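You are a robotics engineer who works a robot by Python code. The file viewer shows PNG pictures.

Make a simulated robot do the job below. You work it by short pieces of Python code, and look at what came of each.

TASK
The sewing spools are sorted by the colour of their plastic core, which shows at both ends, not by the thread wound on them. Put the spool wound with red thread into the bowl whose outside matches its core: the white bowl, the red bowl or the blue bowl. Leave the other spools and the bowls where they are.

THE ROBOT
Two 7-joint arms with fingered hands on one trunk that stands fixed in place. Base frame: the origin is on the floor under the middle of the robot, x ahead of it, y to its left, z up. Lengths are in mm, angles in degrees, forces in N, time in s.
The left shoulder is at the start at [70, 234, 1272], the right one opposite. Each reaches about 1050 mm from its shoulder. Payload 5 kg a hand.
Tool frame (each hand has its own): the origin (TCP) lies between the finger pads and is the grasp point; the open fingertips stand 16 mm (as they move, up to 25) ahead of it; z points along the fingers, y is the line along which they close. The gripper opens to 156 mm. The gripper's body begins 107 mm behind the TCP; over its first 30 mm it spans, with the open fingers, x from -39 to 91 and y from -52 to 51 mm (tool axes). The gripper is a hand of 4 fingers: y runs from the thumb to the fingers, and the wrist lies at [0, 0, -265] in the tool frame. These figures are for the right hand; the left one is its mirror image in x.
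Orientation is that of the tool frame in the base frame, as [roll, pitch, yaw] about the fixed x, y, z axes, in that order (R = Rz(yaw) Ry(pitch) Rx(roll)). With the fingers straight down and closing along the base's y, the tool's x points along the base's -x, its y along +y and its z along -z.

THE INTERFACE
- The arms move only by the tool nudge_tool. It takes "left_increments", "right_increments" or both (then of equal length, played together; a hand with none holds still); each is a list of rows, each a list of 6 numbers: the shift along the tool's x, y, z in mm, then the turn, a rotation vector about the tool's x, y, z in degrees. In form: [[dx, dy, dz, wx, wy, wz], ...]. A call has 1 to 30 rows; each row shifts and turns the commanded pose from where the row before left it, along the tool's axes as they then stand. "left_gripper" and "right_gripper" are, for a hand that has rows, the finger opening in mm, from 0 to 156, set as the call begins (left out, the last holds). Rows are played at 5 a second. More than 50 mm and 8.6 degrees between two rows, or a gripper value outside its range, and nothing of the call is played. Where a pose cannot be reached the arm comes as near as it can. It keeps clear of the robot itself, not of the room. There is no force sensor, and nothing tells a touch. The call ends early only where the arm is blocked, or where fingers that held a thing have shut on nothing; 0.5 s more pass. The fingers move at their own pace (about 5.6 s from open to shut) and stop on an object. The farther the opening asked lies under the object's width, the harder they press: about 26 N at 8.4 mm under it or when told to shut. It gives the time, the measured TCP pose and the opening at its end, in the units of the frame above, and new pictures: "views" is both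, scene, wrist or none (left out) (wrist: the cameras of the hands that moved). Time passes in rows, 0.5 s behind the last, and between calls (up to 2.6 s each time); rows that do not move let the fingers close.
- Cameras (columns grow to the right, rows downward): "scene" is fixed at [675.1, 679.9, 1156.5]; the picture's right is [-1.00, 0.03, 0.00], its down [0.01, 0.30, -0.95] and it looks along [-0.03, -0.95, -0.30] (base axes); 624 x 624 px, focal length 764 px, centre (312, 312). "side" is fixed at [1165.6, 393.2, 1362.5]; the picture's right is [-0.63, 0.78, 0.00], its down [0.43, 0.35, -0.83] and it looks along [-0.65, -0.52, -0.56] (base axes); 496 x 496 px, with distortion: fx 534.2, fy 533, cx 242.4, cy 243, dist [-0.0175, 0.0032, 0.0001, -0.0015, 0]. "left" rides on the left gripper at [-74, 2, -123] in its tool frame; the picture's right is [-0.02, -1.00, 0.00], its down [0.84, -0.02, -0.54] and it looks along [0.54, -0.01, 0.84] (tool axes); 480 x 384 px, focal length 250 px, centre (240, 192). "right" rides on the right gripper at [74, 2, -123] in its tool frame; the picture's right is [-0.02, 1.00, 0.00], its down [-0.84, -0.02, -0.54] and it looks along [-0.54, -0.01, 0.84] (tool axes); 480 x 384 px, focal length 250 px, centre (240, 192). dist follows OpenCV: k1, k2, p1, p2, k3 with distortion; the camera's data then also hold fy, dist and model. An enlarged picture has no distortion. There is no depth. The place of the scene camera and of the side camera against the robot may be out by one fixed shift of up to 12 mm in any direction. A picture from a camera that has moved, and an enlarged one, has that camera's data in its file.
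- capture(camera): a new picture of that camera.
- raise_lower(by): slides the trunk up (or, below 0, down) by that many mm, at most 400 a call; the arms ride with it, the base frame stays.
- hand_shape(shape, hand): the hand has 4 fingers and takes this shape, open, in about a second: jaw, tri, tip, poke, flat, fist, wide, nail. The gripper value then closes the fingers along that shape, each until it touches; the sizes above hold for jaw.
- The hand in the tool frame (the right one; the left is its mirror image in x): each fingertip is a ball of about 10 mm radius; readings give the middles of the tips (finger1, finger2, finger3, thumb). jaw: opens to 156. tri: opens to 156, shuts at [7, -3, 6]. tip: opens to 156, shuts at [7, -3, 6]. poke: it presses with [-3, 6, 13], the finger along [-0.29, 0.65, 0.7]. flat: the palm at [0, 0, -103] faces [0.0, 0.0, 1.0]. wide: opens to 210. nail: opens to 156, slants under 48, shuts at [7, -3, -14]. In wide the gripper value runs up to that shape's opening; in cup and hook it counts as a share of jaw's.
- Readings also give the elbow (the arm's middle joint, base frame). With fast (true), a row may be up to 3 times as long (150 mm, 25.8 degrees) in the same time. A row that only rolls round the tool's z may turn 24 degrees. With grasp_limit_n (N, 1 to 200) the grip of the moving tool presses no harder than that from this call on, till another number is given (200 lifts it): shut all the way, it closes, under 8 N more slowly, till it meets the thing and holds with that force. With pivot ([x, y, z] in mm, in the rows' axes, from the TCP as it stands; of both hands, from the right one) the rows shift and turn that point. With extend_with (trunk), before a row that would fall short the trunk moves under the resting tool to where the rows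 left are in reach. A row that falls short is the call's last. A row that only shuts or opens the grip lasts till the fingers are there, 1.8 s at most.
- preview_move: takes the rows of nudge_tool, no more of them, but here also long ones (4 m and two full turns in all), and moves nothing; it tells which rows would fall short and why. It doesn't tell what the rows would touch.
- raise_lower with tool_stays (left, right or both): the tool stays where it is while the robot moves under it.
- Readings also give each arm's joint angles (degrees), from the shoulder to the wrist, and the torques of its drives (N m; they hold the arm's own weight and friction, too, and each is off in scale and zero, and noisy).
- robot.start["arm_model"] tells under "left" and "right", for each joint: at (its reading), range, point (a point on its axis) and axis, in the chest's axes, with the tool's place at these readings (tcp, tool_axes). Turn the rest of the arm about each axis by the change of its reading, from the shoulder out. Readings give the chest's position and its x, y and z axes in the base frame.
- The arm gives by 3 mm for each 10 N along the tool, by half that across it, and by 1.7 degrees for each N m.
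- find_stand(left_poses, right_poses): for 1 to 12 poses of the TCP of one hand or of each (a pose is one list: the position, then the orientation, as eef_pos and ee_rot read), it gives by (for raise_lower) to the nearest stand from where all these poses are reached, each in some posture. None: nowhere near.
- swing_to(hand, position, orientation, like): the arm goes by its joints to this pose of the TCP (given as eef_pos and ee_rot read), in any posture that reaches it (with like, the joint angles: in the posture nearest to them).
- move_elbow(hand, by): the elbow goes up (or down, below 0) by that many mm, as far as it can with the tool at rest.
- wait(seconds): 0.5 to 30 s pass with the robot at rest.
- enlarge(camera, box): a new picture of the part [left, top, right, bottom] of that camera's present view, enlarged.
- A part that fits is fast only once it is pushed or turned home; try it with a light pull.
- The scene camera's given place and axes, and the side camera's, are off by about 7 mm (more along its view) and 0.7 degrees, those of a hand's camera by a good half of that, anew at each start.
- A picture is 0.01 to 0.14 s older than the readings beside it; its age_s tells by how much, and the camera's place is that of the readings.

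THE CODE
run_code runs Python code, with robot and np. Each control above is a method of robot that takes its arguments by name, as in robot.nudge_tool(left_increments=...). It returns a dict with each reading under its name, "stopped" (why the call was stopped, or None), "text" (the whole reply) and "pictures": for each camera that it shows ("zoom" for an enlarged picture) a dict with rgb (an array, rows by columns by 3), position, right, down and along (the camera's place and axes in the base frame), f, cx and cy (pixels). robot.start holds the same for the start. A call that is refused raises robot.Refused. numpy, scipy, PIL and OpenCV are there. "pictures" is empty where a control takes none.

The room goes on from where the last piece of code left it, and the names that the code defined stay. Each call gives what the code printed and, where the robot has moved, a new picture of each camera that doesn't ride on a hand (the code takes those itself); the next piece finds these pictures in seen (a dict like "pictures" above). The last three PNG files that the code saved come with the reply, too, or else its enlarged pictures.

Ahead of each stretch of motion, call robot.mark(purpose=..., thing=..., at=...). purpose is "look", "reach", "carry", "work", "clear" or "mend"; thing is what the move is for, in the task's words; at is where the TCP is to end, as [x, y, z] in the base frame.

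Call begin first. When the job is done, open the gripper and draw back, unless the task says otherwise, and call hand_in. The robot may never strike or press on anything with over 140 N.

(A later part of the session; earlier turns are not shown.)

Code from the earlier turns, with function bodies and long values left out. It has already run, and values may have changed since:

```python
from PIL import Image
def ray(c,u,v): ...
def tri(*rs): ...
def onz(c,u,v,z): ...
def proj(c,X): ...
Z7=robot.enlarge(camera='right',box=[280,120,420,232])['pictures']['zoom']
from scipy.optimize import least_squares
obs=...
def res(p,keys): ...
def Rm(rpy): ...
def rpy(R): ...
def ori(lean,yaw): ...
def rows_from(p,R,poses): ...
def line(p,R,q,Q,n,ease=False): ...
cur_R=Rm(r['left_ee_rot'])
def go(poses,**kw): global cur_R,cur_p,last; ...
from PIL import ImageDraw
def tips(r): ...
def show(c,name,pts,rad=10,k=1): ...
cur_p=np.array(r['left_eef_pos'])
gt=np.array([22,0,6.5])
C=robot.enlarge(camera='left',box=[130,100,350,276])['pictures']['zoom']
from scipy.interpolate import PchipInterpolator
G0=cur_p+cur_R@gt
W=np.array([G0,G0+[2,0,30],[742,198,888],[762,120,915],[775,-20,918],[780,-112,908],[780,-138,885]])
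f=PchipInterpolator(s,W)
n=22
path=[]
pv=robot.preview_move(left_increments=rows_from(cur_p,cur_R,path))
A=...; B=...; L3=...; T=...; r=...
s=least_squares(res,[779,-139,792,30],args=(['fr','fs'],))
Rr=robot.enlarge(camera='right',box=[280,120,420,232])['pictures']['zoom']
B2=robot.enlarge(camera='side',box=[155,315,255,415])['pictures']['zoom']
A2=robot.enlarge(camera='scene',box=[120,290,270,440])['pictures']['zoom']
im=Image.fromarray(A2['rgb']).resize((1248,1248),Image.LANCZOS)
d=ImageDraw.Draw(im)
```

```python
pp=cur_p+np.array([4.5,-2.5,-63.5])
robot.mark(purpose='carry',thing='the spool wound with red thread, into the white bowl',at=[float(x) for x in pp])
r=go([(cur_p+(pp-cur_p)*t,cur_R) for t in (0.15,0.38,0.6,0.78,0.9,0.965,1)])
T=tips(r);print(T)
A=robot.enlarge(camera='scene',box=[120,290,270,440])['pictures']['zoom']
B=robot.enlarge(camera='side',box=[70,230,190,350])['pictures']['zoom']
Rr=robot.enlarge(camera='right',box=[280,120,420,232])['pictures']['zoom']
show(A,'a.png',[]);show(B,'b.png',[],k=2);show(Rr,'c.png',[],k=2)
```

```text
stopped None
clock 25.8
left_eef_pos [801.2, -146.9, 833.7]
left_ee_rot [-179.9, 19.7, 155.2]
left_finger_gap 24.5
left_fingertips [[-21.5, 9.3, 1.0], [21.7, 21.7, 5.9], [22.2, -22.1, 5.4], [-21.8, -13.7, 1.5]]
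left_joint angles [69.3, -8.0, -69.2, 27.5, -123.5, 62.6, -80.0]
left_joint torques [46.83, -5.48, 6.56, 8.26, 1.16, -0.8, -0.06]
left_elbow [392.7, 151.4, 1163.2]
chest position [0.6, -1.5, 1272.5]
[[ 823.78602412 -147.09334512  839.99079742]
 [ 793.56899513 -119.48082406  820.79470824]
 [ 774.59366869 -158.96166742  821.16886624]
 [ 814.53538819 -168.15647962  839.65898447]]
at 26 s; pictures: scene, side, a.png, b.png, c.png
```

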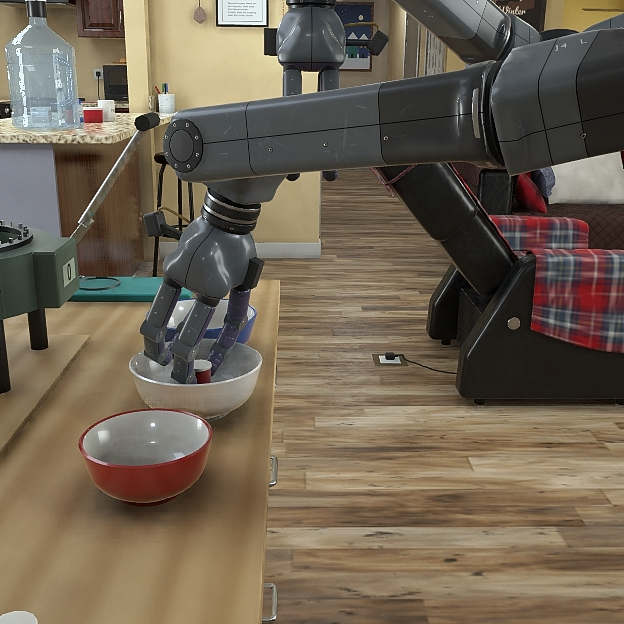

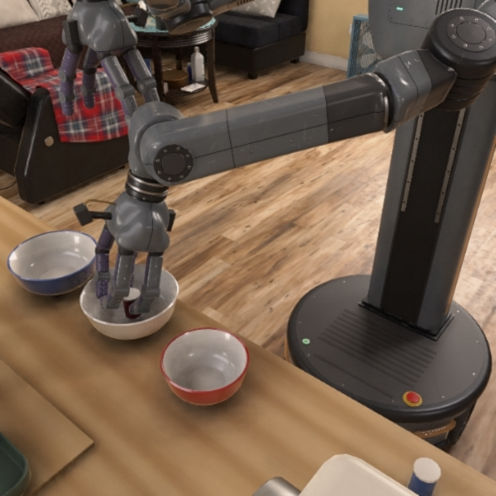

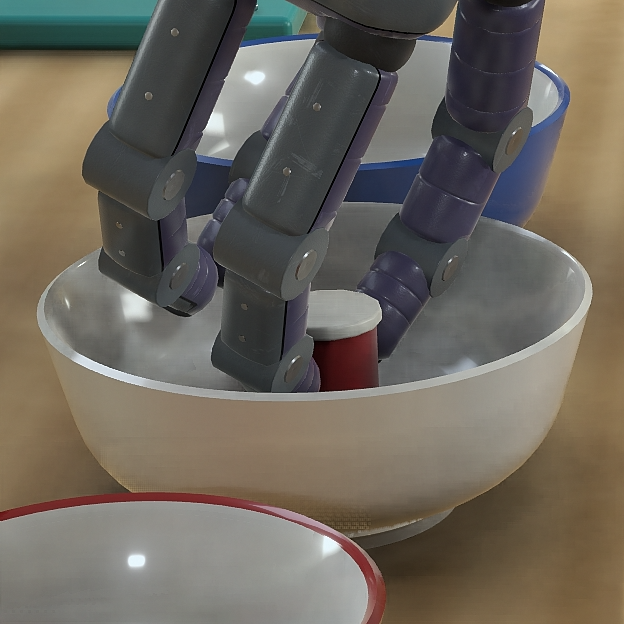

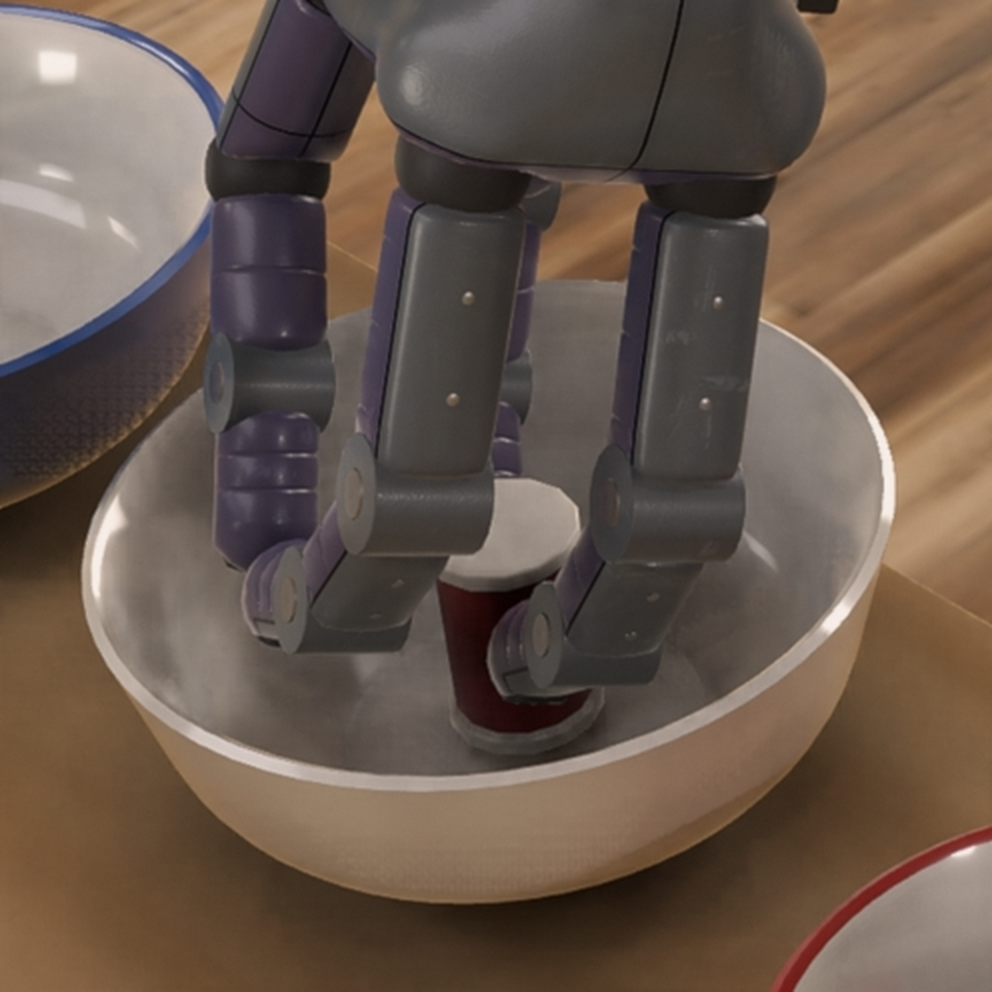

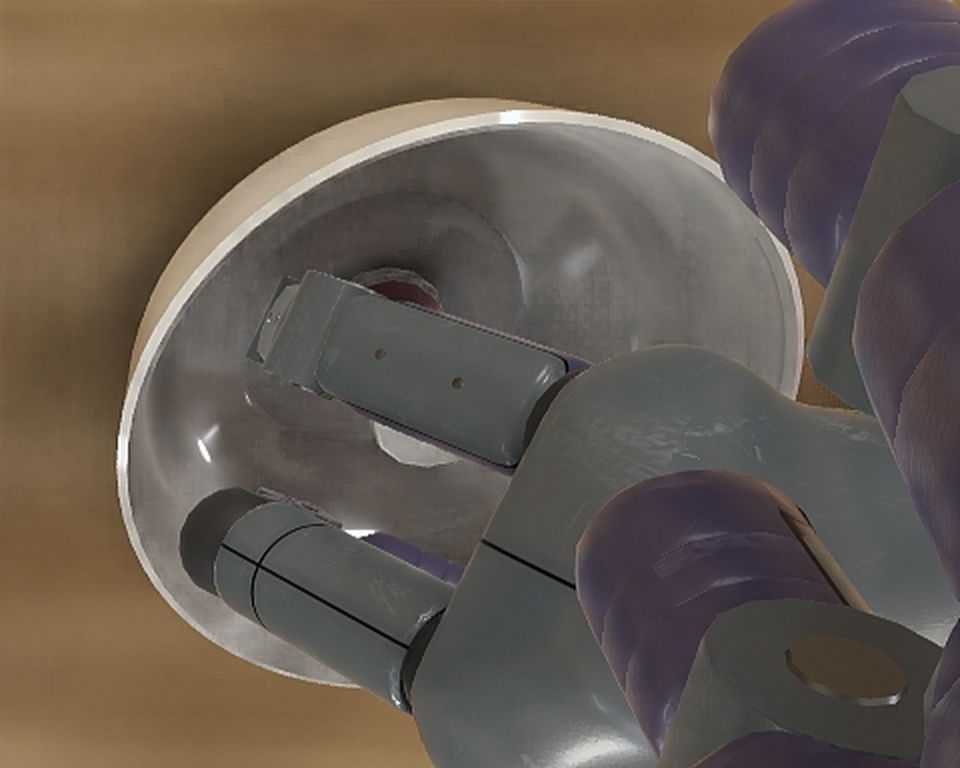

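```python
robot.mark(purpose='clear',thing='the spool wound with red thread',at=[float(x) for x in cur_p])
r=go([(cur_p,cur_R)],left_gripper=42)
ft=np.array(r['left_fingertips'])
if ft[1,1]-ft[2,1]-20>37:
    b=cur_p.copy()
    path=[(b+np.array(d,float),cur_R) for d in [(0,0,8),(0,0,24),(-2,1,46),(-8,6,72),(-18,16,98),(-30,32,120),(-40,48,134),(-45,56,140)]]
    pv=robot.preview_move(left_increments=rows_from(cur_p,cur_R,path));print(pv['text'])
    if 'every row is in reach' in pv['text']:
        robot.mark(purpose='clear',thing='the white bowl',at=[float(x) for x in path[-1][0]])
        r=go(path)
A=robot.enlarge(camera='scene',box=[0,280,344,624])['pictures']['zoom']
B=robot.enlarge(camera='side',box=[70,240,190,360])['pictures']['zoom']
Rr=robot.enlarge(camera='right',box=[280,120,420,232])['pictures']['zoom']
show(A,'a.png',[]);show(B,'b.png',[]);show(Rr,'c.png',[])
```

```text
stopped None
clock 27.4
left_eef_pos [801.3, -147.0, 833.8]
left_ee_rot [-179.9, 19.7, 155.2]
left_finger_gap 41.8
left_fingertips [[-21.9, 30.3, 6.0], [21.6, 30.8, 6.5], [21.6, -30.8, 6.0], [-22.5, -31.2, 4.6]]
left_joint angles [69.3, -8.0, -69.1, 27.4, -123.5, 62.6, -80.0]
left_joint torques [47.03, -5.17, 6.19, 8.66, 1.09, -0.66, -0.1]
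left_elbow [392.7, 151.4, 1163.2]
chest position [0.6, -1.5, 1272.5]
every row is in reach
left fingertips at the last pose, as now bent (base frame): [[789.0, -74.0, 977.0], [752.0, -56.0, 962.0], [726.0, -112.0, 962.0], [763.0, -129.0, 977.0]]
stopped None
clock 29.4
left_eef_pos [756.2, -91.5, 976.7]
left_ee_rot [-179.9, 19.9, 155.2]
left_finger_gap 41.5
left_fingertips [[-21.9, 30.3, 6.0], [21.6, 30.8, 6.5], [21.6, -30.8, 6.0], [-22.5, -31.2, 4.6]]
left_joint angles [73.5, 11.9, -67.8, 63.1, -120.2, 79.9, -68.4]
left_joint torques [44.85, -3.47, 11.19, 6.64, 1.02, -0.49, -0.12]
left_elbow [405.8, 275.6, 1183.4]
chest position [1.1, 0.0, 1271.6]
at 29 s; pictures: scene, side, a.png, b.png, c.png
```

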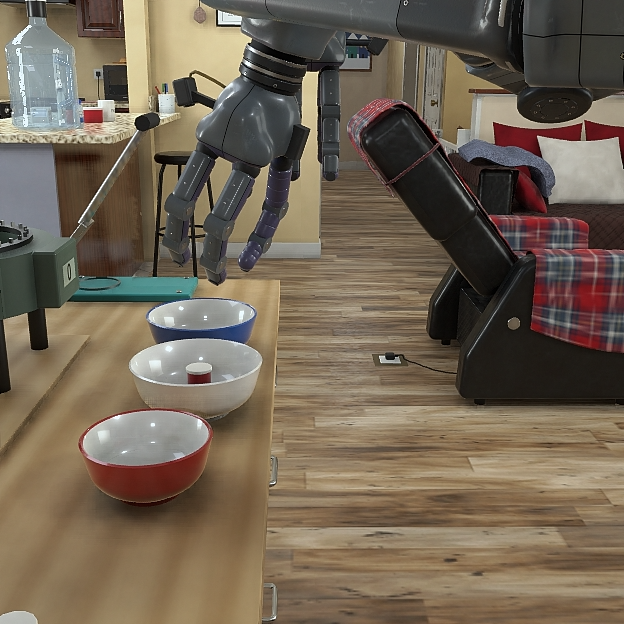

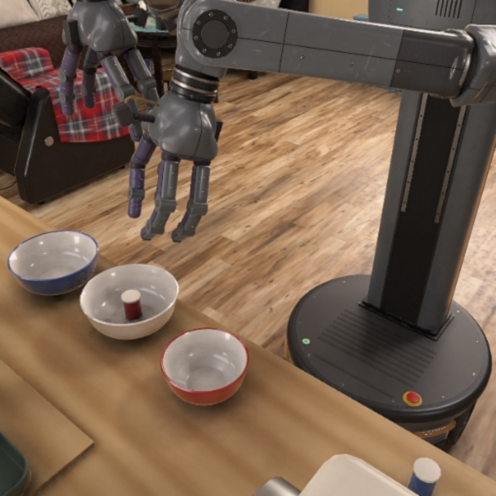

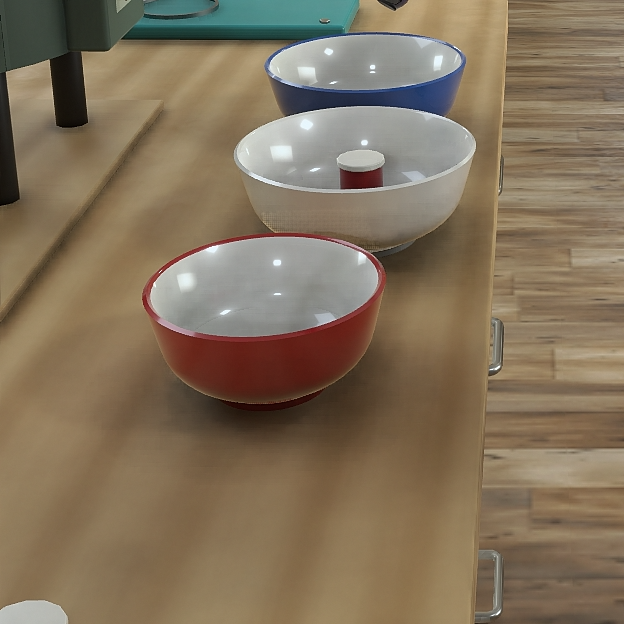

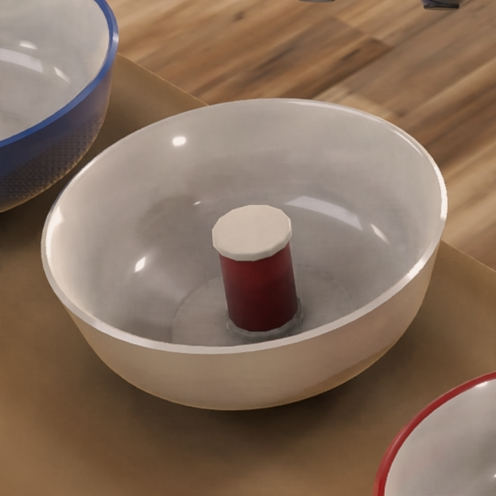

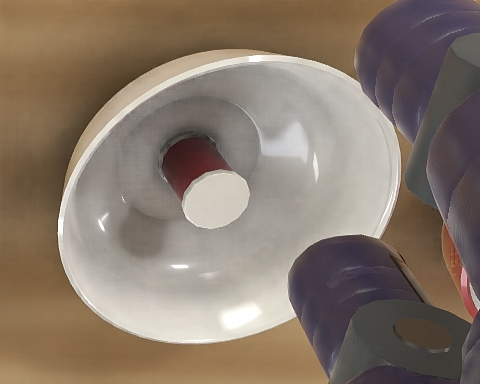

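Request:
hand_in()

```text
Handed in.
```

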